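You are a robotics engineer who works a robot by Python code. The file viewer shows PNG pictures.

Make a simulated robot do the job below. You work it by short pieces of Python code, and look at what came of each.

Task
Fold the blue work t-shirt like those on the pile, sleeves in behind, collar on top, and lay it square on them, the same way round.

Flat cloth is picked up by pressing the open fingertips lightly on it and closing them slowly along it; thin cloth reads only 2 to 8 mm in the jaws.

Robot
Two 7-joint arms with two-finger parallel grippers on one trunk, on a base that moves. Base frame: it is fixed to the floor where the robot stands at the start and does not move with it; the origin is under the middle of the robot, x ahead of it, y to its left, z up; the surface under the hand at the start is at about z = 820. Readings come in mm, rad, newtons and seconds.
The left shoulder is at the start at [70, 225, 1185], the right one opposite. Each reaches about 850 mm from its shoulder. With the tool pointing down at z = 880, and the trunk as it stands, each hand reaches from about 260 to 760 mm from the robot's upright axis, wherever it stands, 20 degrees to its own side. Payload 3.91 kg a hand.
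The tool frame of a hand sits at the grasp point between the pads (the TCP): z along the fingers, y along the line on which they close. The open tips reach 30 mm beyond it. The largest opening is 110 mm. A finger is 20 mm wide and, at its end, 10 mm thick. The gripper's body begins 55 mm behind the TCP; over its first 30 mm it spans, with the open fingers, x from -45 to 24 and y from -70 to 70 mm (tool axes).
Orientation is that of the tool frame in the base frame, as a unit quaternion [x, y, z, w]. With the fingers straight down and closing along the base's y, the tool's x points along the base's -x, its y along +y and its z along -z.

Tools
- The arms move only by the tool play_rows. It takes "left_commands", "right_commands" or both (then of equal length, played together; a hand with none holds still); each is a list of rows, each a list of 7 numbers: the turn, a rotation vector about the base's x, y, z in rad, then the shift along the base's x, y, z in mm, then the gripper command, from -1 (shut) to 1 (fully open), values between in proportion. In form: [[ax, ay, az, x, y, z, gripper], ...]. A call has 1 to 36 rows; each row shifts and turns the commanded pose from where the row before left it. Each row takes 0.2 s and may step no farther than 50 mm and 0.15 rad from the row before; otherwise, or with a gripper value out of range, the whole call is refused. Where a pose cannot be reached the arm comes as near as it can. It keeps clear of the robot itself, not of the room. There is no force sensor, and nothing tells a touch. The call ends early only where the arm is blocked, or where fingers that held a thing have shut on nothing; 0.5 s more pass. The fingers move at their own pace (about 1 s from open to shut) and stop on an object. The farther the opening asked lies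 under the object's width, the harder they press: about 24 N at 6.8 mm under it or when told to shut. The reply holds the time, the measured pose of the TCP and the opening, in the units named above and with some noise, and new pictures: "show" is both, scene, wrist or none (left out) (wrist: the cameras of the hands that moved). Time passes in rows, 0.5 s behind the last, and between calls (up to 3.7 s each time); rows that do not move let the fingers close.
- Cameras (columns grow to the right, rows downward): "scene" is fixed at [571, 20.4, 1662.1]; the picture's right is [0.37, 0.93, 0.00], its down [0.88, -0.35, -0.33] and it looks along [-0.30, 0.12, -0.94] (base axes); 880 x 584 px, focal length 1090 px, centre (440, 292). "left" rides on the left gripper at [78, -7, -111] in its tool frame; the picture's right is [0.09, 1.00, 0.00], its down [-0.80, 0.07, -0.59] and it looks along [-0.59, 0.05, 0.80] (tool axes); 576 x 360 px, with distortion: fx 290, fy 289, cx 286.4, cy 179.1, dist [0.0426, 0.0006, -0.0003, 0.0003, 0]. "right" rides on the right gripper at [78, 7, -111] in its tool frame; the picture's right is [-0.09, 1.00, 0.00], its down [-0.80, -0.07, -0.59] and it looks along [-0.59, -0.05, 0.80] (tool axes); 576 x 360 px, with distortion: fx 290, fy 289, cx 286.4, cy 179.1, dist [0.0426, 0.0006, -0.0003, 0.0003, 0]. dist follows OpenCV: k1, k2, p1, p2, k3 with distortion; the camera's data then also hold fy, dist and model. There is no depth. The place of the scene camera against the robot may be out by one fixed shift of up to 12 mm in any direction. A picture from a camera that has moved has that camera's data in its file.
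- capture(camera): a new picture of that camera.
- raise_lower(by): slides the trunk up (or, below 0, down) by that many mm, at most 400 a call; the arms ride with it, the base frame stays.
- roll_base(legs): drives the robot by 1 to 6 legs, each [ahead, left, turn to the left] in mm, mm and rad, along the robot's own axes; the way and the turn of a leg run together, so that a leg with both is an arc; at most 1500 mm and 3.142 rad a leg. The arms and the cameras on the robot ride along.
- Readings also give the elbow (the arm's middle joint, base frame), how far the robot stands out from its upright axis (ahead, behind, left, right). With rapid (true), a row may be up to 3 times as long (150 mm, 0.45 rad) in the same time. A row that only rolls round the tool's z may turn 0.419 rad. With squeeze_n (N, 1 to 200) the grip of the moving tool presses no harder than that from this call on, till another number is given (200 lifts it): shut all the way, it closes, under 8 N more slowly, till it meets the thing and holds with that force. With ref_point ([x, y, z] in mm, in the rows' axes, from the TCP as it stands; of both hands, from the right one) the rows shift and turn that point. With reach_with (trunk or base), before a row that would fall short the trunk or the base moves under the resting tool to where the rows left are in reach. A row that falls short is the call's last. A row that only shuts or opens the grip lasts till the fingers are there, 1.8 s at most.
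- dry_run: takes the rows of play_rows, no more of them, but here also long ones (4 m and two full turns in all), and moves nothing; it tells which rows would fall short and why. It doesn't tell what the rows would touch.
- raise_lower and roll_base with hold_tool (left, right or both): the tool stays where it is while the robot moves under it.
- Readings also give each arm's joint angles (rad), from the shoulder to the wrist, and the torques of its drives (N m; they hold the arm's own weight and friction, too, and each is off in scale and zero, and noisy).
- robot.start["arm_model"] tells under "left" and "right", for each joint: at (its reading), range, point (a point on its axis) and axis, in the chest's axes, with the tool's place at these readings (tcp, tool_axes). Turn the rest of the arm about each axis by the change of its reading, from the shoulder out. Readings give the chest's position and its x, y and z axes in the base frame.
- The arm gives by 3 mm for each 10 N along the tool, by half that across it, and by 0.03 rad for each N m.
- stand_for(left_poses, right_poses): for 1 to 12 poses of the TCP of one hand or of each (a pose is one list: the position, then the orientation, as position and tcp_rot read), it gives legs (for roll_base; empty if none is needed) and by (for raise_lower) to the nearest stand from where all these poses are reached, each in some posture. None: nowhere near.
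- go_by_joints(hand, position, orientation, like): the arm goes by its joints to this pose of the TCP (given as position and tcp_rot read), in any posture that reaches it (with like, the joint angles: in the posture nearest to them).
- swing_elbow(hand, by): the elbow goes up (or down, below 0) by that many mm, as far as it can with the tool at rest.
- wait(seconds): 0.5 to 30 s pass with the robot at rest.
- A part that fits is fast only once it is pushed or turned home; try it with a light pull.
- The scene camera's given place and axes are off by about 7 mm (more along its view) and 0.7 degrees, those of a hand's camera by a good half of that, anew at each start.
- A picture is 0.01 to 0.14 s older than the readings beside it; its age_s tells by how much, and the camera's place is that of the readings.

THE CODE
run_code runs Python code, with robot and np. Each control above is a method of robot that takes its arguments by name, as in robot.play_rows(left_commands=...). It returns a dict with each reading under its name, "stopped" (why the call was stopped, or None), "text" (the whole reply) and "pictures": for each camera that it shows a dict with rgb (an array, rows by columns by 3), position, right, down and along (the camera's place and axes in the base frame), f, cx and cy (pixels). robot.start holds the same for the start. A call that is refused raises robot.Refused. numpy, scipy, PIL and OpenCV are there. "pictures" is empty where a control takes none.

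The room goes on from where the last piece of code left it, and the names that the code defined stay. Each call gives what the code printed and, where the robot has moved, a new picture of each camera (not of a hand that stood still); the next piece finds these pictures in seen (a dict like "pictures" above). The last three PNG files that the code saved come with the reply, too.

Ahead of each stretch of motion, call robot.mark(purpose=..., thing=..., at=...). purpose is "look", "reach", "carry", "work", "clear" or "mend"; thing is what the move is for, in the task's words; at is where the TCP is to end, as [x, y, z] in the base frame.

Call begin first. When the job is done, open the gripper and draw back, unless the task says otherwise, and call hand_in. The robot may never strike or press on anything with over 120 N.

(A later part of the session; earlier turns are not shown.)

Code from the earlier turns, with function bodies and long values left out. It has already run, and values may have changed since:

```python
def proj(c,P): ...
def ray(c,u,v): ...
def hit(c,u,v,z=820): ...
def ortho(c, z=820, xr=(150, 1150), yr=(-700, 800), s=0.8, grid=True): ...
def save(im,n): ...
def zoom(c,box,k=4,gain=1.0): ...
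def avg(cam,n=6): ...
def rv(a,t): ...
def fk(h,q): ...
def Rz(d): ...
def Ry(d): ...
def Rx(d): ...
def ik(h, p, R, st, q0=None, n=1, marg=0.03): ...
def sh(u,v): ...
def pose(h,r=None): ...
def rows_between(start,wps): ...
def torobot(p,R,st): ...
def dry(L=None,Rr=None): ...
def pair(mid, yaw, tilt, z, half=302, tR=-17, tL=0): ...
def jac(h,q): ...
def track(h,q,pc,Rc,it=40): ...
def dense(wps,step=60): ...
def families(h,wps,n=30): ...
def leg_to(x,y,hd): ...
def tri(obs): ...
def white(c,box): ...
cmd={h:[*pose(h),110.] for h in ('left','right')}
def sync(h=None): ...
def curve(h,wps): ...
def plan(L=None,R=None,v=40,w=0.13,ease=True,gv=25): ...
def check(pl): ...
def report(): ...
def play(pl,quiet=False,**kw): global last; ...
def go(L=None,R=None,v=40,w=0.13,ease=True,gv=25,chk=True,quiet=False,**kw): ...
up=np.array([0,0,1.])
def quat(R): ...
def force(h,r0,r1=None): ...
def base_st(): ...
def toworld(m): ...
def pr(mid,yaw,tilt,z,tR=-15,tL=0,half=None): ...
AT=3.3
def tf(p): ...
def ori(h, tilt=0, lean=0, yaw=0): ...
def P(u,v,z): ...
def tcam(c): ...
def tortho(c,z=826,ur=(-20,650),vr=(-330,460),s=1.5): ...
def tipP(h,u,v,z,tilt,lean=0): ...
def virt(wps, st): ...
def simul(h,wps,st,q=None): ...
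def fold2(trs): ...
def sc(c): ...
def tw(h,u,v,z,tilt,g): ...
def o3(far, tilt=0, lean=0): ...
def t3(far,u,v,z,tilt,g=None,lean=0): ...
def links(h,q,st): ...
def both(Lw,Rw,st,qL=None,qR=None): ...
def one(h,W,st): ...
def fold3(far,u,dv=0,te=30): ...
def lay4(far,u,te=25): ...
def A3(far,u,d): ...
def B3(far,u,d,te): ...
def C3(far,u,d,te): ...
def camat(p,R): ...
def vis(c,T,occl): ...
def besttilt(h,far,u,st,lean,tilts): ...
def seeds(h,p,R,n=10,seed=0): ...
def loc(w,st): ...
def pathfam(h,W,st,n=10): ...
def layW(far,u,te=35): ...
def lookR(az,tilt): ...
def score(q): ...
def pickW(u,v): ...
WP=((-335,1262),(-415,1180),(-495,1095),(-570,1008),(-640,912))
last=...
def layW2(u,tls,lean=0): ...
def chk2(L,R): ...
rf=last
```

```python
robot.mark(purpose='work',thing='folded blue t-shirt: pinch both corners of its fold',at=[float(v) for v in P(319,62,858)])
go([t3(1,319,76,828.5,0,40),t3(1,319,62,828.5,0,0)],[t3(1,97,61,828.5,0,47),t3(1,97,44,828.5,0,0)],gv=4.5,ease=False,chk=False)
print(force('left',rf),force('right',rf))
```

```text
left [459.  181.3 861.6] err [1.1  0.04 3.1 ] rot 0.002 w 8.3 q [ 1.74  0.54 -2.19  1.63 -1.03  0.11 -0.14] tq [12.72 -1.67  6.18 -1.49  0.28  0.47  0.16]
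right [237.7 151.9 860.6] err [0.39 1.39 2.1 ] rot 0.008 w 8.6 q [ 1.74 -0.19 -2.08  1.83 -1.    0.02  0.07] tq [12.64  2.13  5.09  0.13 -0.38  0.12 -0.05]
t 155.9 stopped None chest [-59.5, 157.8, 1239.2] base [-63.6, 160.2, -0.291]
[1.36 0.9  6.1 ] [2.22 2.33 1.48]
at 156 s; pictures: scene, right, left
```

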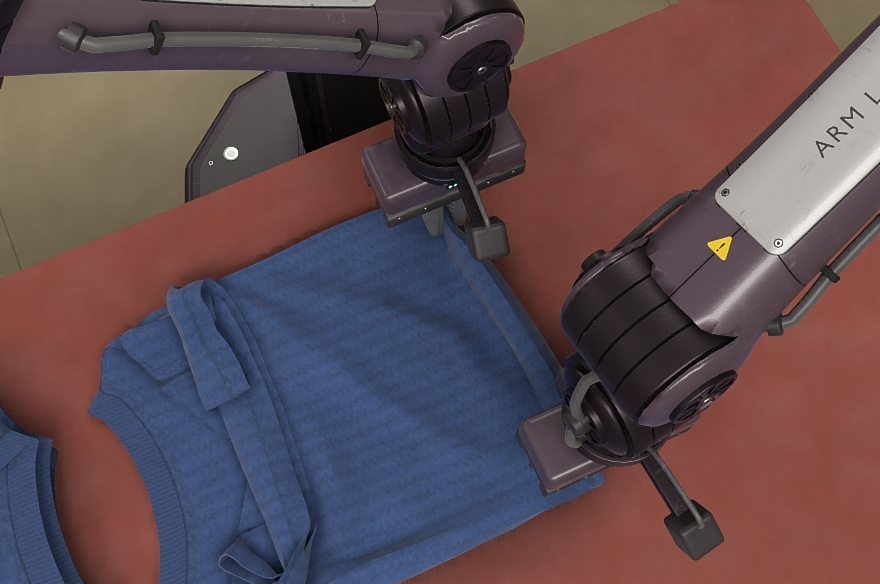

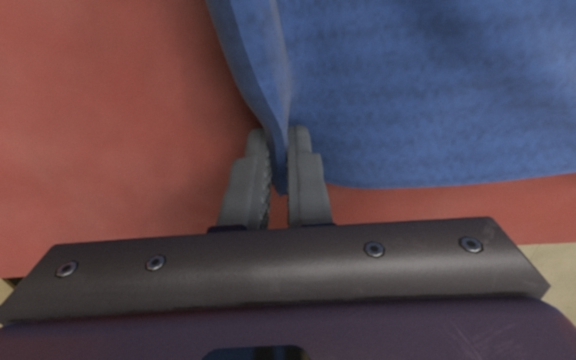

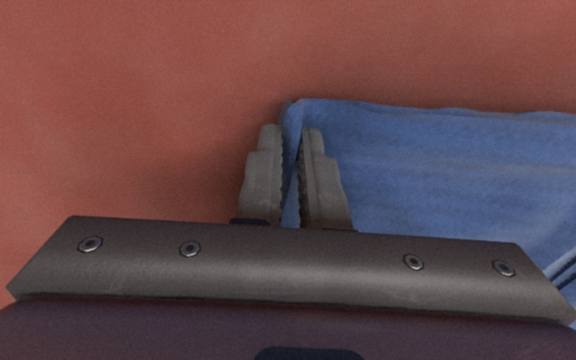

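```python
vb0=tf(base_st()[:2])[1]; print(vb0)
def dz_(W,dz): return [(w[0]-dz*up,*w[1:]) for w in W]
def liftW(vrel):
    L=[t3(1,320,70,1040,3),t3(1,321,vb0+vrel*0.55,1150,9),t3(1,321,vb0+vrel,1245,15)]
    R=[t3(1,96,62,1030,5),t3(1,97,vb0+vrel*0.55,1135,17),t3(1,97,vb0+vrel,1229,28)]
    return L,R
for vrel in (150,175,195):
    L,R=liftW(vrel); print(vrel,chk2(dz_(L,140),dz_(R,140)))
```

```text
70.99456351339707
150 (10, ['every row is in reach'])
175 (10, ['left hand would fall short: row 10 (row 10: joint 3, 5 at its end (1 is at the shoulder); short by 10.0 mm and'])
195 (10, ['left hand would fall short: row 9, 10 (row 9: joint 3, 5 at its end (1 is at the shoulder); short by 7.0 mm an'])
at 156 s; pictures: scene
```

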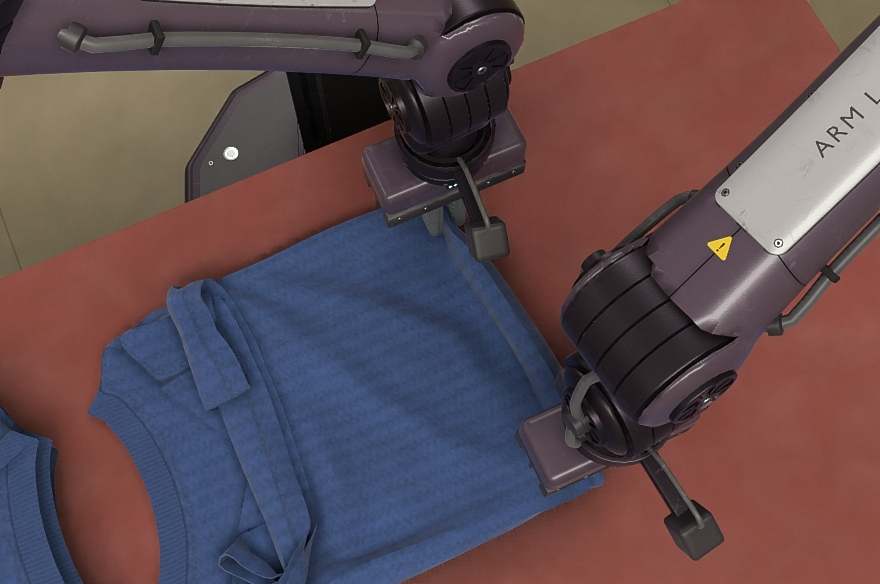

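```python
L,R=liftW(150)
robot.mark(purpose='carry',thing='folded blue t-shirt: lift it by its fold',at=[float(v) for v in L[-1][0]])
last=robot.raise_lower(by=145); sync()
go(L,R,v=26); print(last['left_elbow'],last['right_elbow'])
```

```text
14 rows: every row is in reach
left [ 451.4  333.  1274.3] err [0.21 0.65 0.32] rot 0.008 w 7.8 q [ 2.63  0.61 -2.55  1.87 -1.43  0.61 -0.42] tq [11.54 -4.52  5.92 -5.95 -0.45  0.02  0.11]
right [ 227.4  312.7 1256.1] err [-0.53 -0.45  0.61] rot 0.003 w 8.3 q [ 1.95 -0.13 -1.48  1.83 -0.99  0.3   0.23] tq [11.8   4.62  8.89 -2.52  1.04 -0.05 -0.03]
t 162.4 stopped None chest [-58.3, 158.5, 1384.6] base [-63.6, 160.2, -0.291]
[247.0, 469.0, 1597.0] [216.0, -103.0, 1496.0]
at 163 s; pictures: scene, right, left
```

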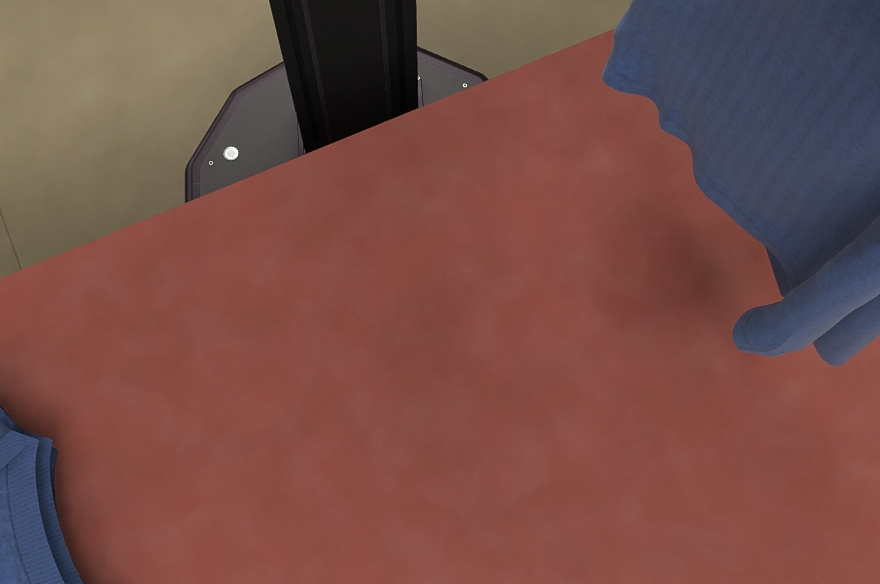

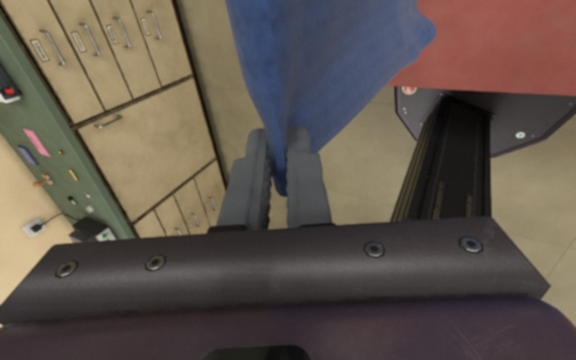

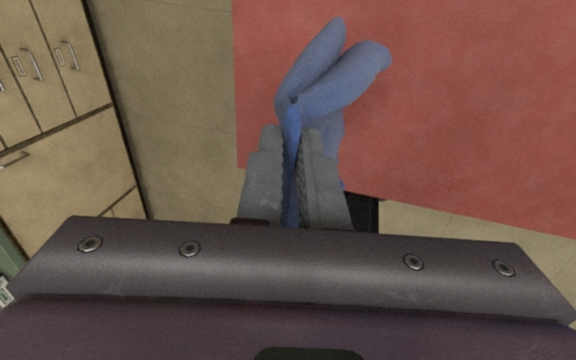

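```python
cs4=sc(seen['scene']); cl4=avg('left',4); cr4=avg('right',4)
save(zoom(cs4,(580,0,880,390),3,1.8),'a.png'); save(zoom(cl4,(230,0,430,200),5,1.6),'b.png'); save(zoom(cr4,(200,0,460,200),4,1.6),'c.png')
for o in ([(cs4,735,338),(cl4,390,55)],[(cs4,836,365),(cl4,338,17)],[(cs4,603,78),(cr4,436,33)]):
    p,e=tri(o); print(tf(p),p[2],e)
```

```text
[313.74 157.95] 972.0529542873529 [array([2. , 5.4]), array([-1.2,  3.2])]
[346.93 235.36] 915.535855103159 [array([-1.1, -2.2]), array([ 0.3, -1.4])]
[ 93.9  175.66] 957.7333530575337 [array([0.1, 0.1]), array([0. , 0.1])]
at 163 s; pictures: a.png, b.png, c.png
```

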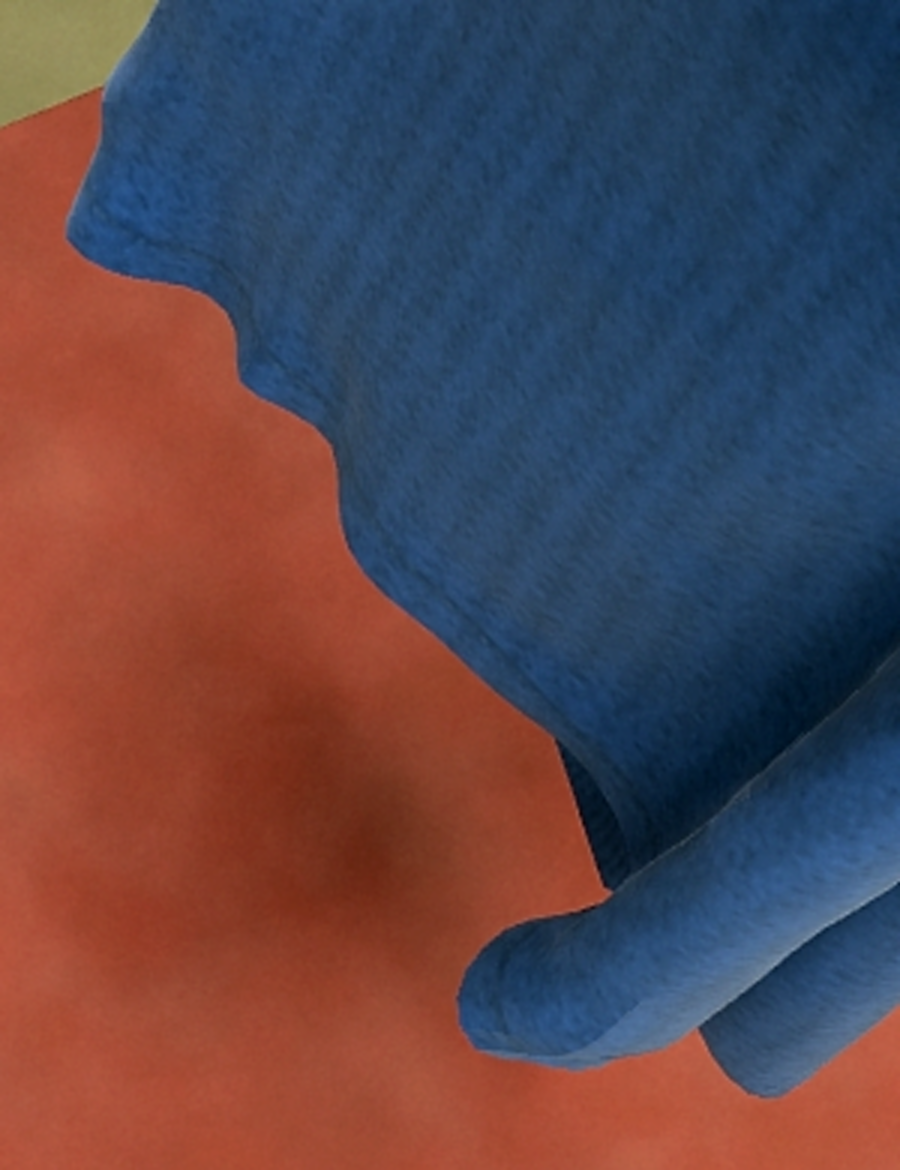

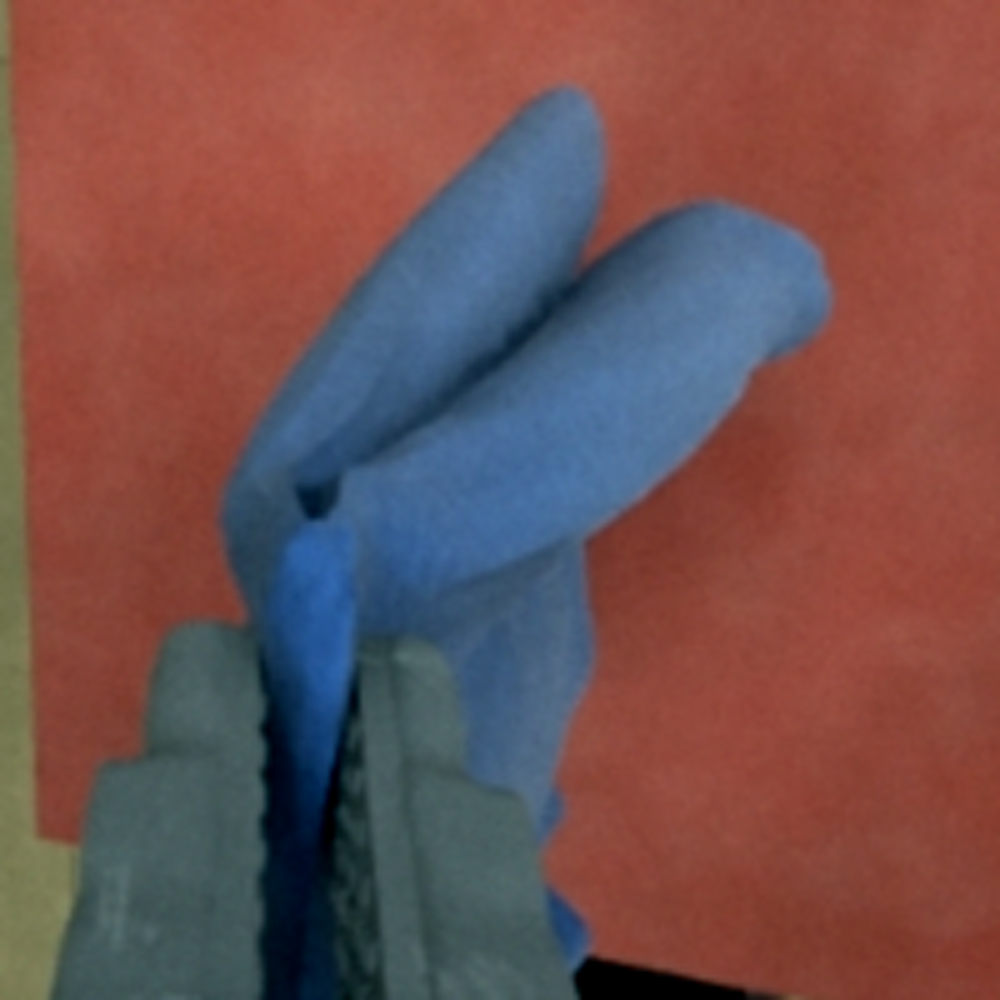

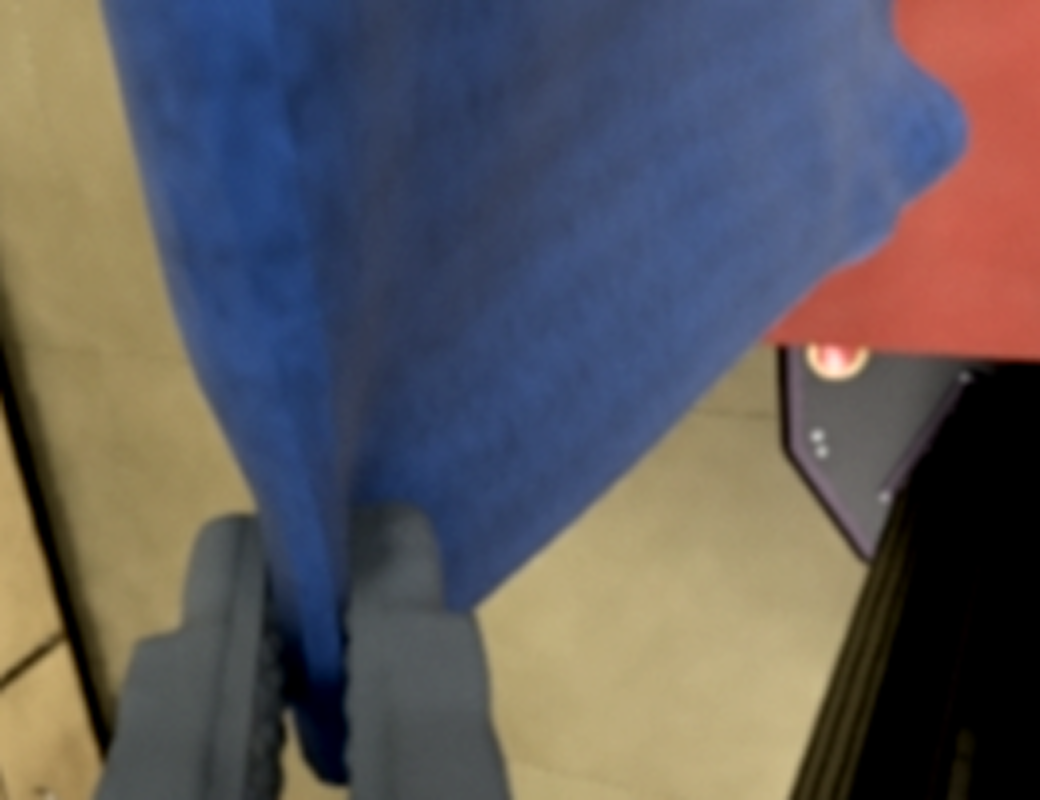

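```python
sync()
for px in ((186,165),(233,92),(285,63),(418,47),(487,78)):
    print([np.round(np.linalg.norm(hit(cs4,*px,z)[:2]-base_st()[:2])) for z in (150,250,350)],end=' ')
print()
UFar,UNear=323.5,100.5
def layP(tl,tr):
    A=((-345,1128),(-400,1122),(-480,1050),(-560,972),(-634,902))
    L=[t3(1,UFar,v,z,t) for (v,z),t in zip(A,tl)]
    R=[t3(1,UNear,v+dv_,z-dz,t) for (v,z),t,dv_,dz in zip(A,tr,(2,4,8,13,17),(15,13,9,4,0))]
    return L,R
for hd,vb,ub,cz in ((-20,-495,-200,1385),(-20,-495,-200,1270),(-20,-495,-180,1270),(-25,-495,-200,1300),(-25,-495,-180,1270)):
  for tl,tr in (((15,15,15,15,15),(28,28,28,28,28)),((15,15,20,23,25),(28,28,30,32,35))):
    st=(*sh(ub,vb),AT+hd,cz); L,R=layP(tl,tr); print(hd,vb,ub,cz,tl[-1],tr[-1],chk2(virt(L,st),virt(R,st)))
```

```text
[np.float64(304.0), np.float64(267.0), np.float64(238.0)] [np.float64(315.0), np.float64(261.0), np.float64(211.0)] [np.float64(309.0), np.float64(248.0), np.float64(190.0)] [np.float64(308.0), np.float64(248.0), np.float64(190.0)] [np.float64(301.0), np.float64(252.0), np.float64(208.0)] 
-20 -495 -200 1385 15 28 (14, ['every row is in reach'])
-20 -495 -200 1385 25 35 (14, ["left hand would fall short: row 13, 14 (row 13: the arm would meet the robot's body; short by 25.0 mm and 0.01"])
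-20 -495 -200 1270 15 28 (11, ['every row is in reach'])
-20 -495 -200 1270 25 35 (11, ["left hand would fall short: row 11 (row 11: the arm would meet the robot's body; short by 19.0 mm and 0.0 rad;"])
-20 -495 -180 1270 15 28 (11, ['every row is in reach'])
-20 -495 -180 1270 25 35 (12, ["left hand would fall short: row 12 (row 12: the arm would meet the robot's body; short by 18.0 mm and 0.0 rad;"])
-25 -495 -200 1300 15 28 (12, ['left hand would fall short: row 2 (row 2: joint 3, 5 at its end (1 is at the shoulder); short by 27.0 mm and 0'])
-25 -495 -200 1300 25 35 (13, ['left hand would fall short: row 2 (row 2: joint 3, 5 at its end (1 is at the shoulder); short by 25.0 mm and 0'])
-25 -495 -180 1270 15 28 (12, ['left hand would fall short: row 2 (row 2: joint 3, 5 at its end (1 is at the shoulder); short by 36.0 mm and 0'])
-25 -495 -180 1270 25 35 (13, ['left hand would fall short: row 2, 13 (row 2: joint 3, 5 at its end (1 is at the shoulder); short by 35.0 mm a'])
at 163 s; pictures: scene
```

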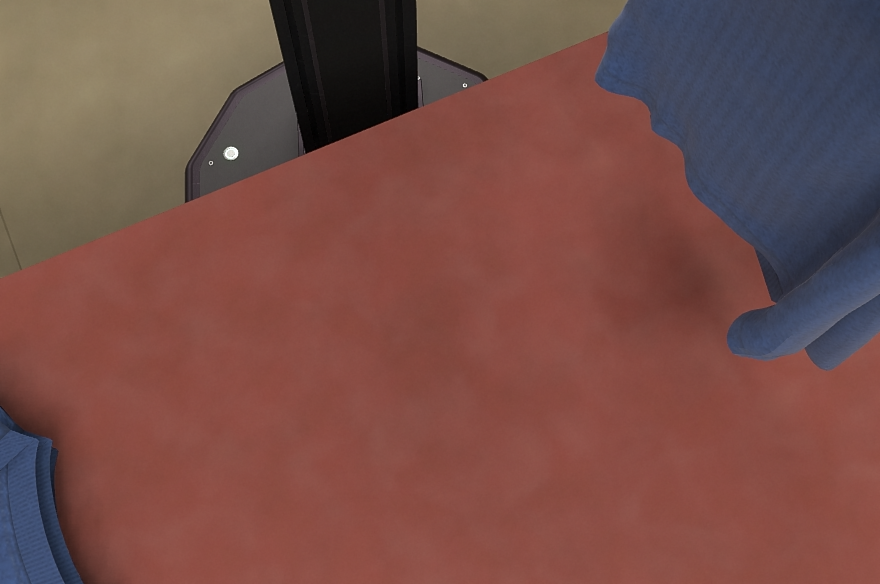

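```python
vb0=tf(base_st()[:2])[1]
robot.mark(purpose='carry',thing='folded blue t-shirt: onto the pile, collar to the left',at=[float(v) for v in P(UFar,-640,931)])
L=[t3(1,UFar,vb0+146,1170,15),t3(1,UFar,vb0+115,1128,15)]; R=[t3(1,UNear,vb0+147,1155,28),t3(1,UNear,vb0+117,1113,28)]
if go(L,R,v=22,quiet=True):
    last=robot.roll_base(legs=[leg_to(*sh(-202,-325),AT-20)]); sync(); report()
    print(tf(cmd['left'][0]),tf(cmd['right'][0]),tf(base_st()[:2]))
```

```text
7 rows: every row is in reach
left [ 478.1 -105.8 1157.2] err [0. 0. 0.] rot 0.000 w 7.8 q [ 2.31  0.58 -2.5   1.87 -1.24  0.41 -0.19] tq [14.43 -2.52  5.72 -4.08 -0.51  0.01  0.02]
right [ 256.7 -120.7 1139.4] err [0. 0. 0.] rot 0.000 w 8.3 q [ 1.77 -0.07 -1.75  1.9  -0.83  0.09  0.1 ] tq [12.81  1.56  9.05 -1.21  1.02 -0.03  0.  ]
t 169.1 stopped None chest [-36.8, -239.9, 1384.5] base [-44.0, -237.8, -0.3]
[ 322.64 -225.75] [ 100.75 -227.88] [-206.19 -327.47]
at 169 s; pictures: scene, right, left
```

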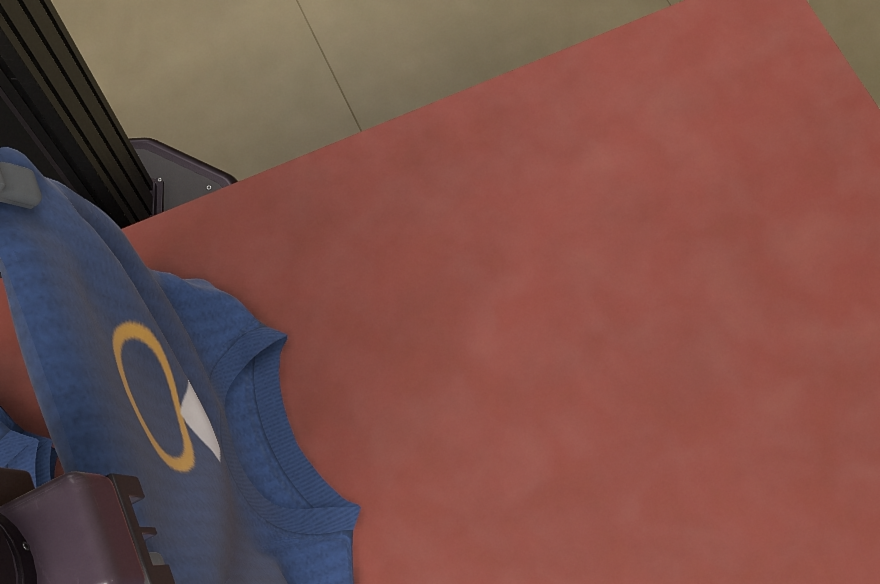

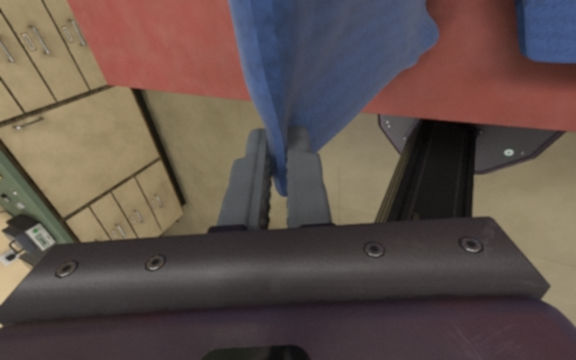

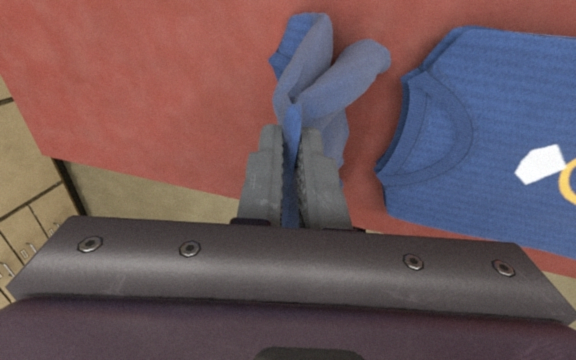

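```python
c=sc(seen['scene']); print('my collar tips',tf(hit(c,287,336,825)),tf(hit(c,359,508,825)))
l5=seen['left']; print('far tip (left cam)',tf(hit(l5,268,60,825)),'far shoulder',tf(hit(l5,295,15,828)))
save(tortho(l5,872,(20,420),(-640,-120),2),'a.png')
save(tortho(seen['right'],872,(-20,200),(-700,-120),2),'b.png')
```

```text
my collar tips [ 135.22 -110.44] [ 284.79 -112.3 ]
far tip (left cam) [ 282.97 -111.02] far shoulder [ 346.02 -147.46]
at 169 s; pictures: a.png, b.png
```

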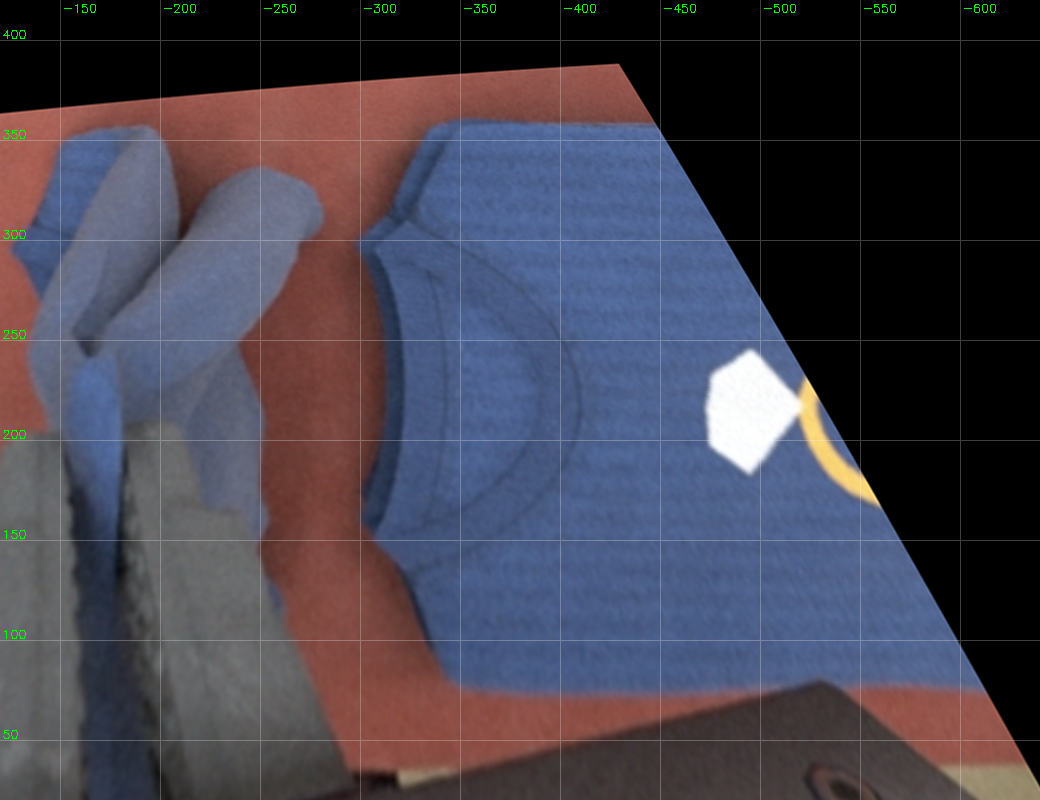

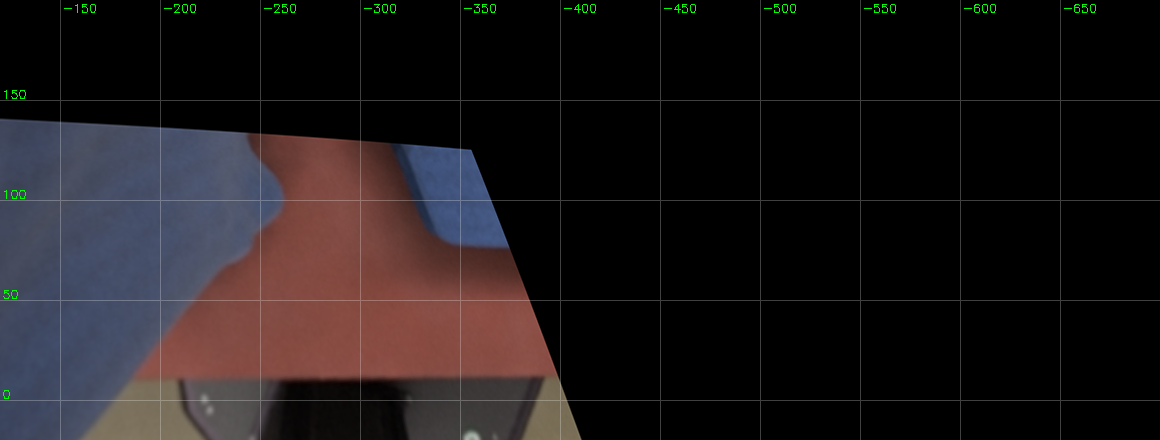

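```python
last=robot.roll_base(legs=[leg_to(*sh(-201,-494),base_st()[2])]); sync(); report()
print(tf(cmd['left'][0]),tf(cmd['right'][0]),tf(base_st()[:2]))
```

```text
left [ 491.2 -275.4 1157. ] err [0. 0. 0.] rot 0.000 w 7.8 q [ 2.31  0.58 -2.5   1.87 -1.24  0.41 -0.19] tq [14.41 -2.58  5.76 -4.04 -0.5   0.04  0.07]
right [ 270.  -290.2 1139.3] err [0. 0. 0.] rot 0.000 w 8.3 q [ 1.77 -0.07 -1.75  1.9  -0.83  0.09  0.1 ] tq [12.67  1.55  9.12 -1.21  1.02 -0.01 -0.01]
t 173.3 stopped None chest [-23.7, -409.1, 1384.5] base [-27.8, -410.9, -0.308]
[ 325.96 -395.82] [ 104.27 -397.86] [-199.98 -501.22]
at 174 s; pictures: scene, right, left
```

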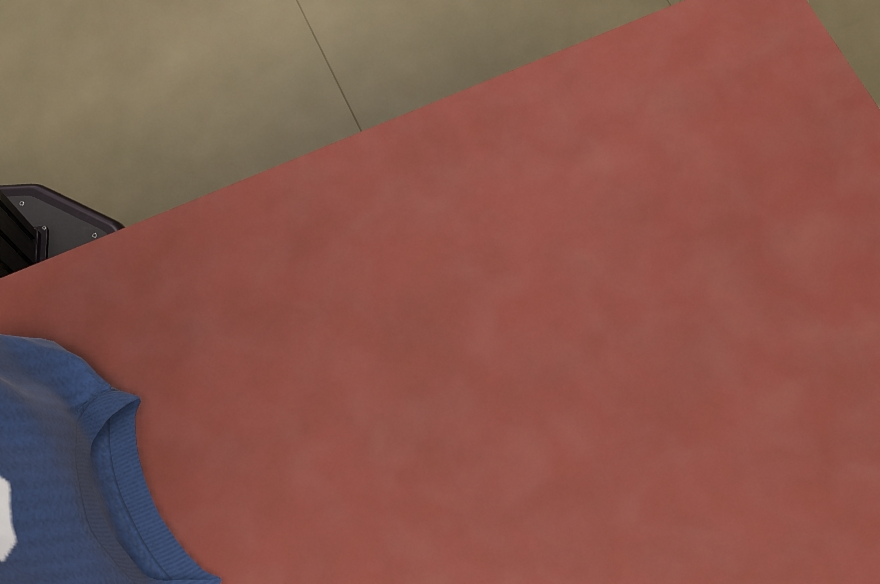

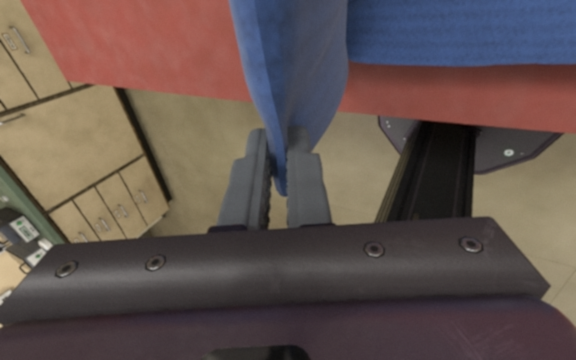

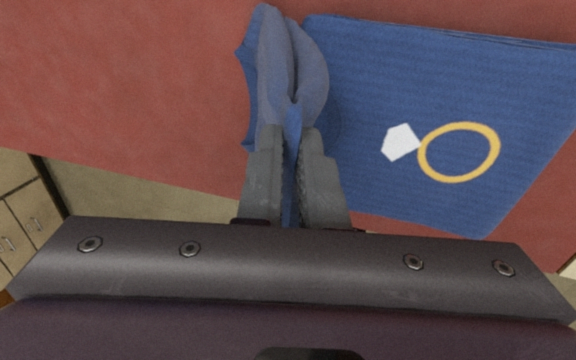

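```python
c=sc(seen['scene']); l6=seen['left']
for o in ([(c,141,398),(l6,242,143)],[(c,221,578),(l6,235,53)]):
    p,e=tri(o); print(tf(p),p[2],e)
p,e=tri([(l6,*white(l6,(375,118,425,166))),(l5,*white(l5,(508,138,566,188)))]); print('diamond',tf(p),p[2],e)
save(tortho(l6,878,(20,420),(-720,-200),2.2),'a.png'); save(zoom(l6,(200,0,380,170),6,1.6),'b.png')
```

```text
[ 132.35 -234.77] 821.4745363004763 [array([-0.7, -0.6]), array([-0.1, -0.4])]
[ 288.57 -226.52] 822.8694276649911 [array([-0.1, -0.2]), array([-0. , -0.1])]
diamond [ 218.42 -491.41] 876.8111874244275 [array([ 0. , -0.1]), array([-0.1,  0.1])]
at 174 s; pictures: a.png, b.png
```

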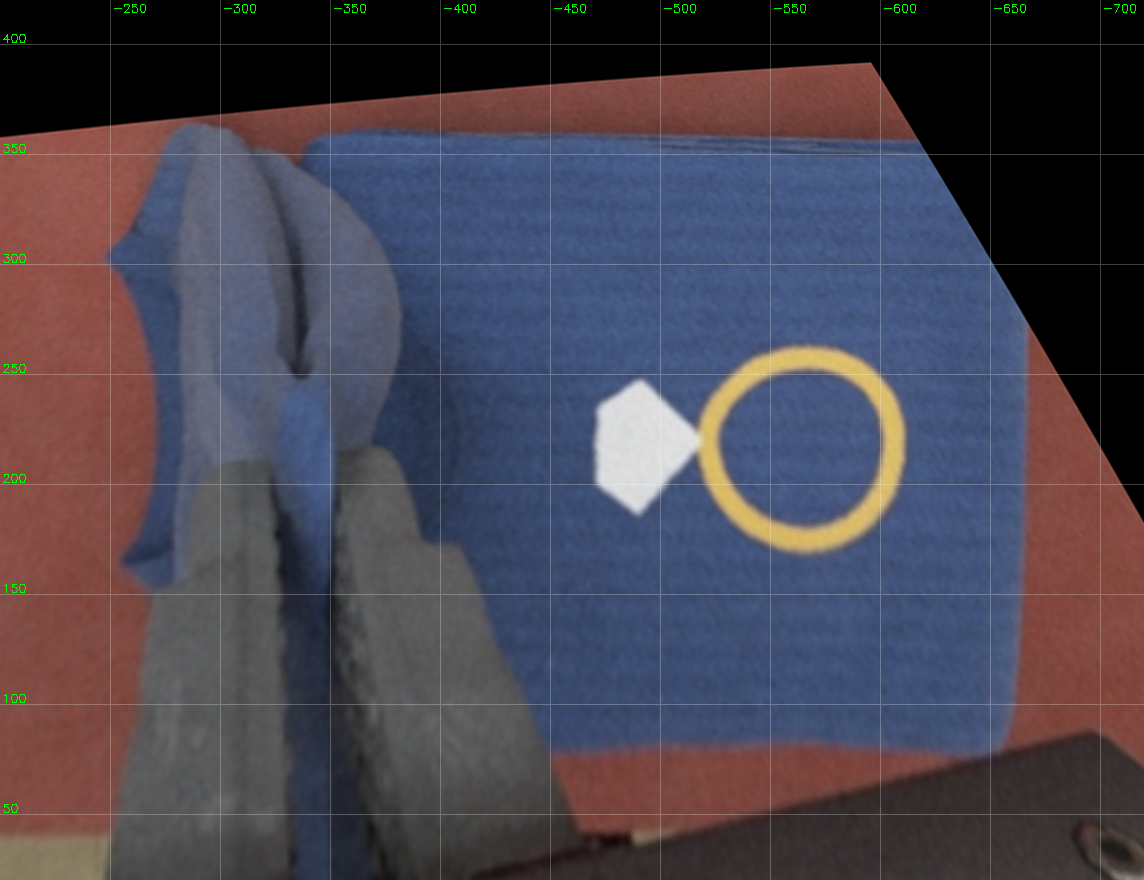

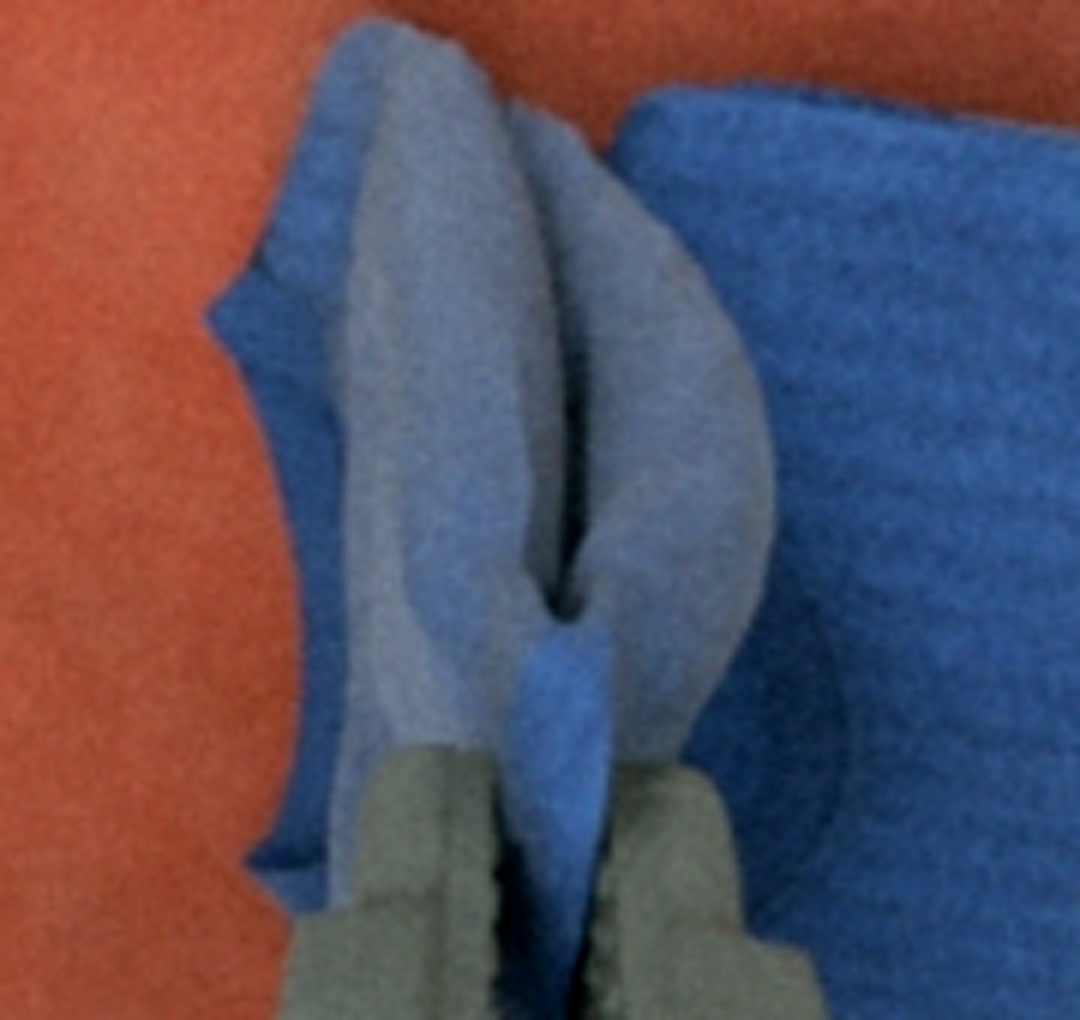

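```python
UFar,UNear=328.5,106.5
def lw(A,tl=15,tr=28):
    return [t3(1,UFar,v,z,tl) for v,z,_,_ in A],[t3(1,UNear,v+dv_,z-dz,tr) for v,z,dv_,dz in A]
A=[(-455,1122,5,13),(-530,1045,10,8),(-590,970,14,4)]; B=[(-641,900,17,0)]
L,R=lw(A+B); print(chk2(L,R))
L,R=lw(A); go(L,R,v=20)
```

```text
(10, ['every row is in reach'])
15 rows: every row is in reach
left [ 505.  -475.2  998.7] err [-0.37  1.66 -0.28] rot 0.003 w 7.8 q [ 1.68 -0.01 -2.31  1.14 -1.19  0.38 -0.08] tq [18.64  0.5   5.51 -3.65 -0.55  0.19  0.12]
right [ 283.1 -479.3  992.2] err [-0.19  2.68 -0.29] rot 0.006 w 8.3 q [ 1.57  0.43 -2.15  1.98 -0.6  -0.01 -0.5 ] tq [14.74 -0.26  7.18  2.08  0.76  0.37 -0.02]
t 178.0 stopped None chest [-23.9, -409.5, 1386.6] base [-27.9, -410.7, -0.306]
at 178 s; pictures: scene, right, left
```

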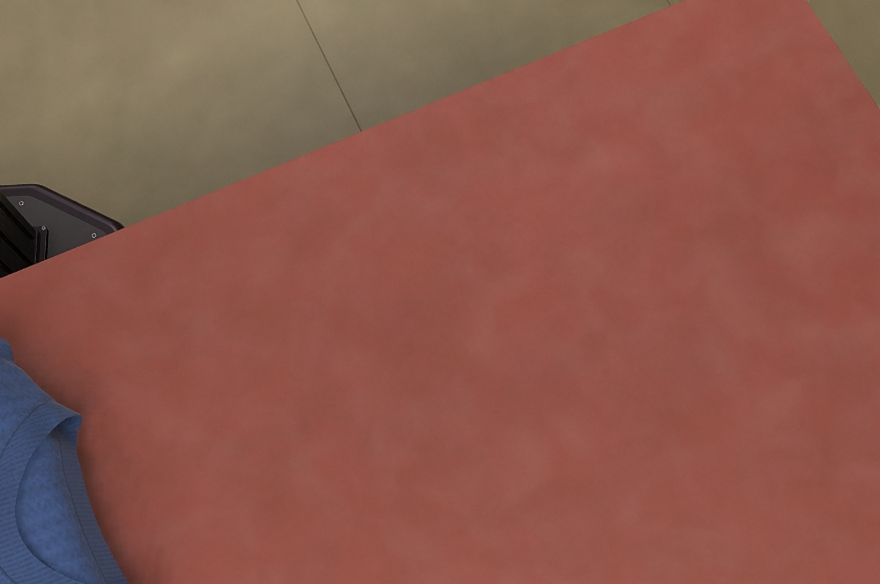

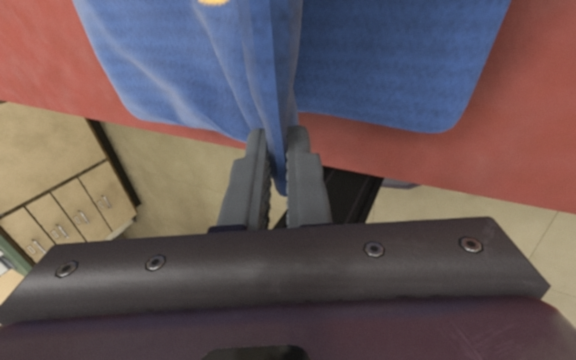

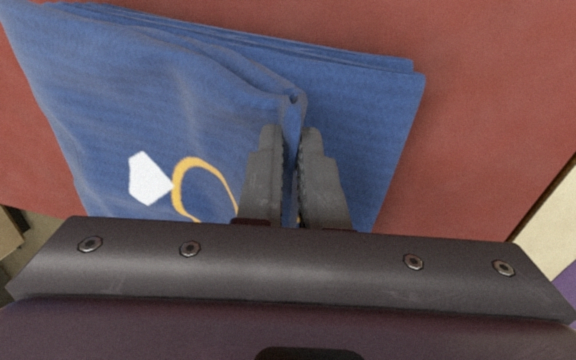

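```python
c=sc(seen['scene']); l7=seen['left']; r7=seen['right']
for z in (850,865,880): print(z,tf(hit(c,82,416,z)))
save(tortho(l7,885,(20,420),(-720,-230),2.2),'a.png'); save(tortho(r7,885,(20,220),(-720,-230),2.2),'b.png'); save(zoom(c,(0,320,200,584),4,1.5),'c.png')
```

```text
850 [ 137.1 -275.4]
865 [ 142.26 -272.25]
880 [ 147.41 -269.11]
at 178 s; pictures: a.png, b.png, c.png
```

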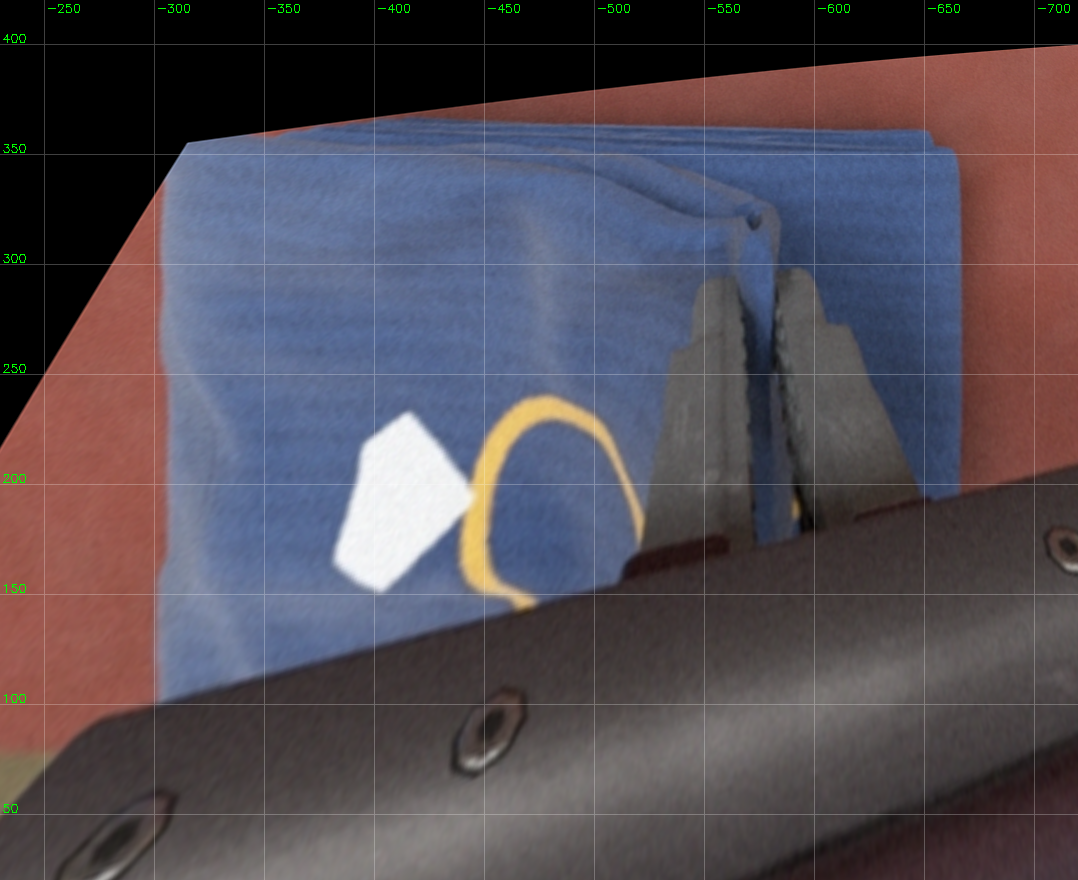

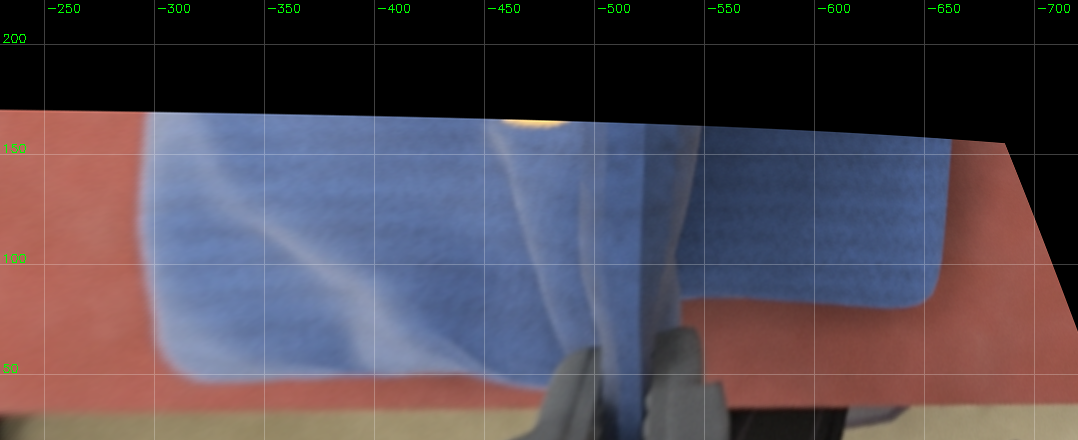

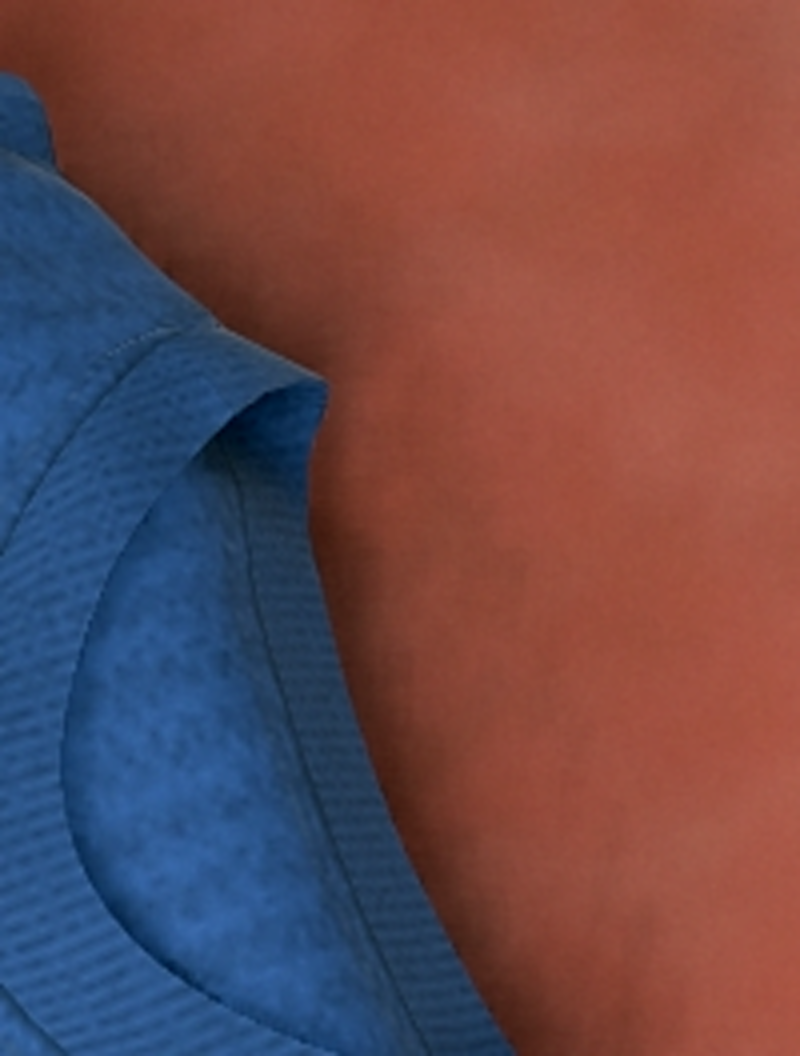

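```python
UFar,UNear=330,108
L,R=lw([(-625,935,20,2),(-647,900,23,0)],15,28)
r=chk2(L,R); print(r)
if 'every row' in r[1][0]: go(L,R,v=14,chk=False)
```

```text
(4, ['every row is in reach'])
left [ 509.7 -532.2  928.9] err [-0.44  1.48 -0.08] rot 0.003 w 7.8 q [ 1.37 -0.34 -2.49  0.5  -1.19  0.55 -0.23] tq [18.12 -2.05  2.8  -5.17 -0.18  0.13  0.14]
right [ 287.2 -527.7  926.9] err [-0.35  2.11  0.41] rot 0.006 w 8.6 q [ 1.44  0.52 -2.2   1.84 -0.53  0.02 -0.72] tq [14.58  0.2   6.12  2.28  0.46  0.15 -0.06]
t 181.0 stopped None chest [-24.4, -410.2, 1384.4] base [-27.9, -410.7, -0.306]
at 181 s; pictures: scene, right, left
```

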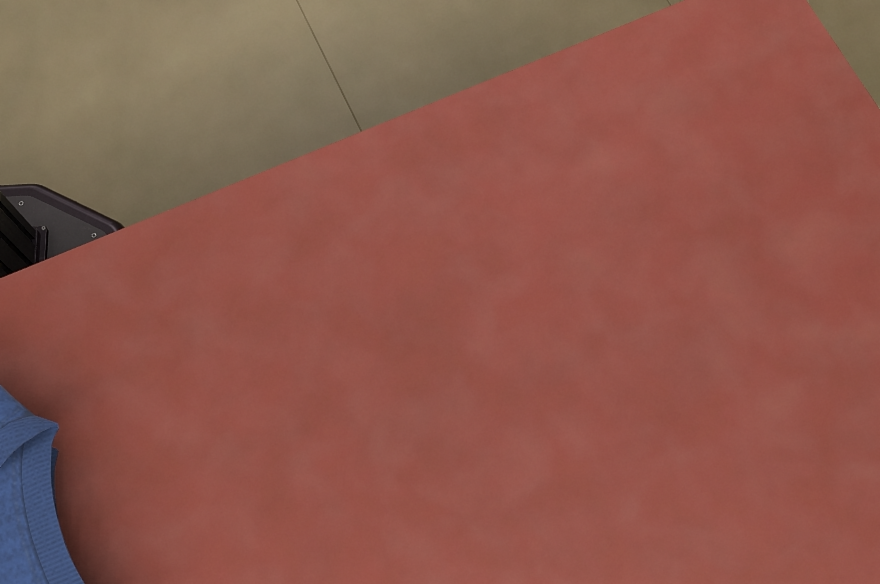

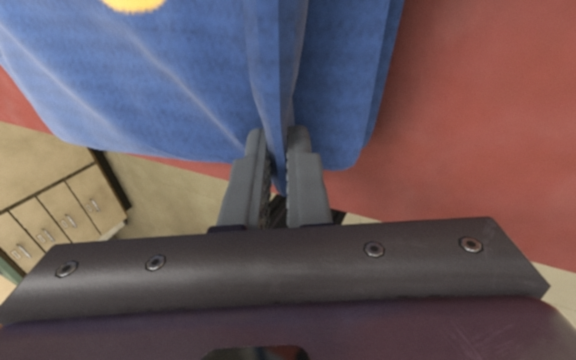

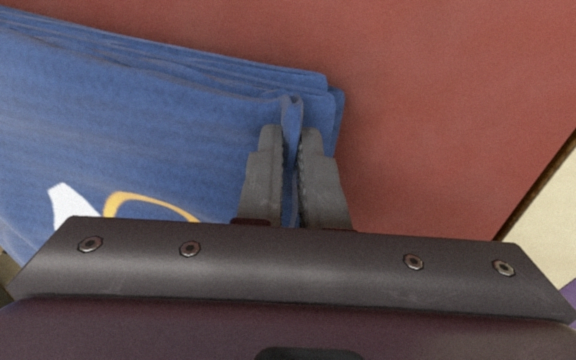

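```python
c=sc(seen['scene']); l8=seen['left']; r8=seen['right']
for z in (875,885,895): print(z,tf(hit(c,59,424,z)))
print('pile tip',tf(hit(c,38.7,439.5,868)))
for o in ([(l8,59,182),(l7,142,151)],):
    pass
for z in (890,900): print(z,'diamond far corner',tf(hit(l8,62,182,z)),'ring far edge',tf(hit(l8,125,192,z)),'near edge',[tf(hit(r8,*px,z)) for px in ((60,138),(150,156),(225,163))])
save(tortho(l8,893,(150,420),(-720,-330),2.6),'a.png'); save(tortho(r8,893,(20,220),(-720,-260),2.2),'b.png')
```

```text
875 [ 144.31 -287.39]
885 [ 147.76 -285.08]
895 [ 151.22 -282.76]
pile tip [ 146.7  -306.25]
890 diamond far corner [ 239.94 -452.34] ring far edge [ 246.68 -513.78] near edge [array([  49.97, -327.88]), array([  58.43, -474.16]), array([  71.15, -561.46])]
900 diamond far corner [ 251.19 -467.31] ring far edge [ 257.48 -524.64] near edge [array([  60.04, -355.4 ]), array([  67.86, -490.74]), array([  79.63, -571.5 ])]
at 181 s; pictures: a.png, b.png
```

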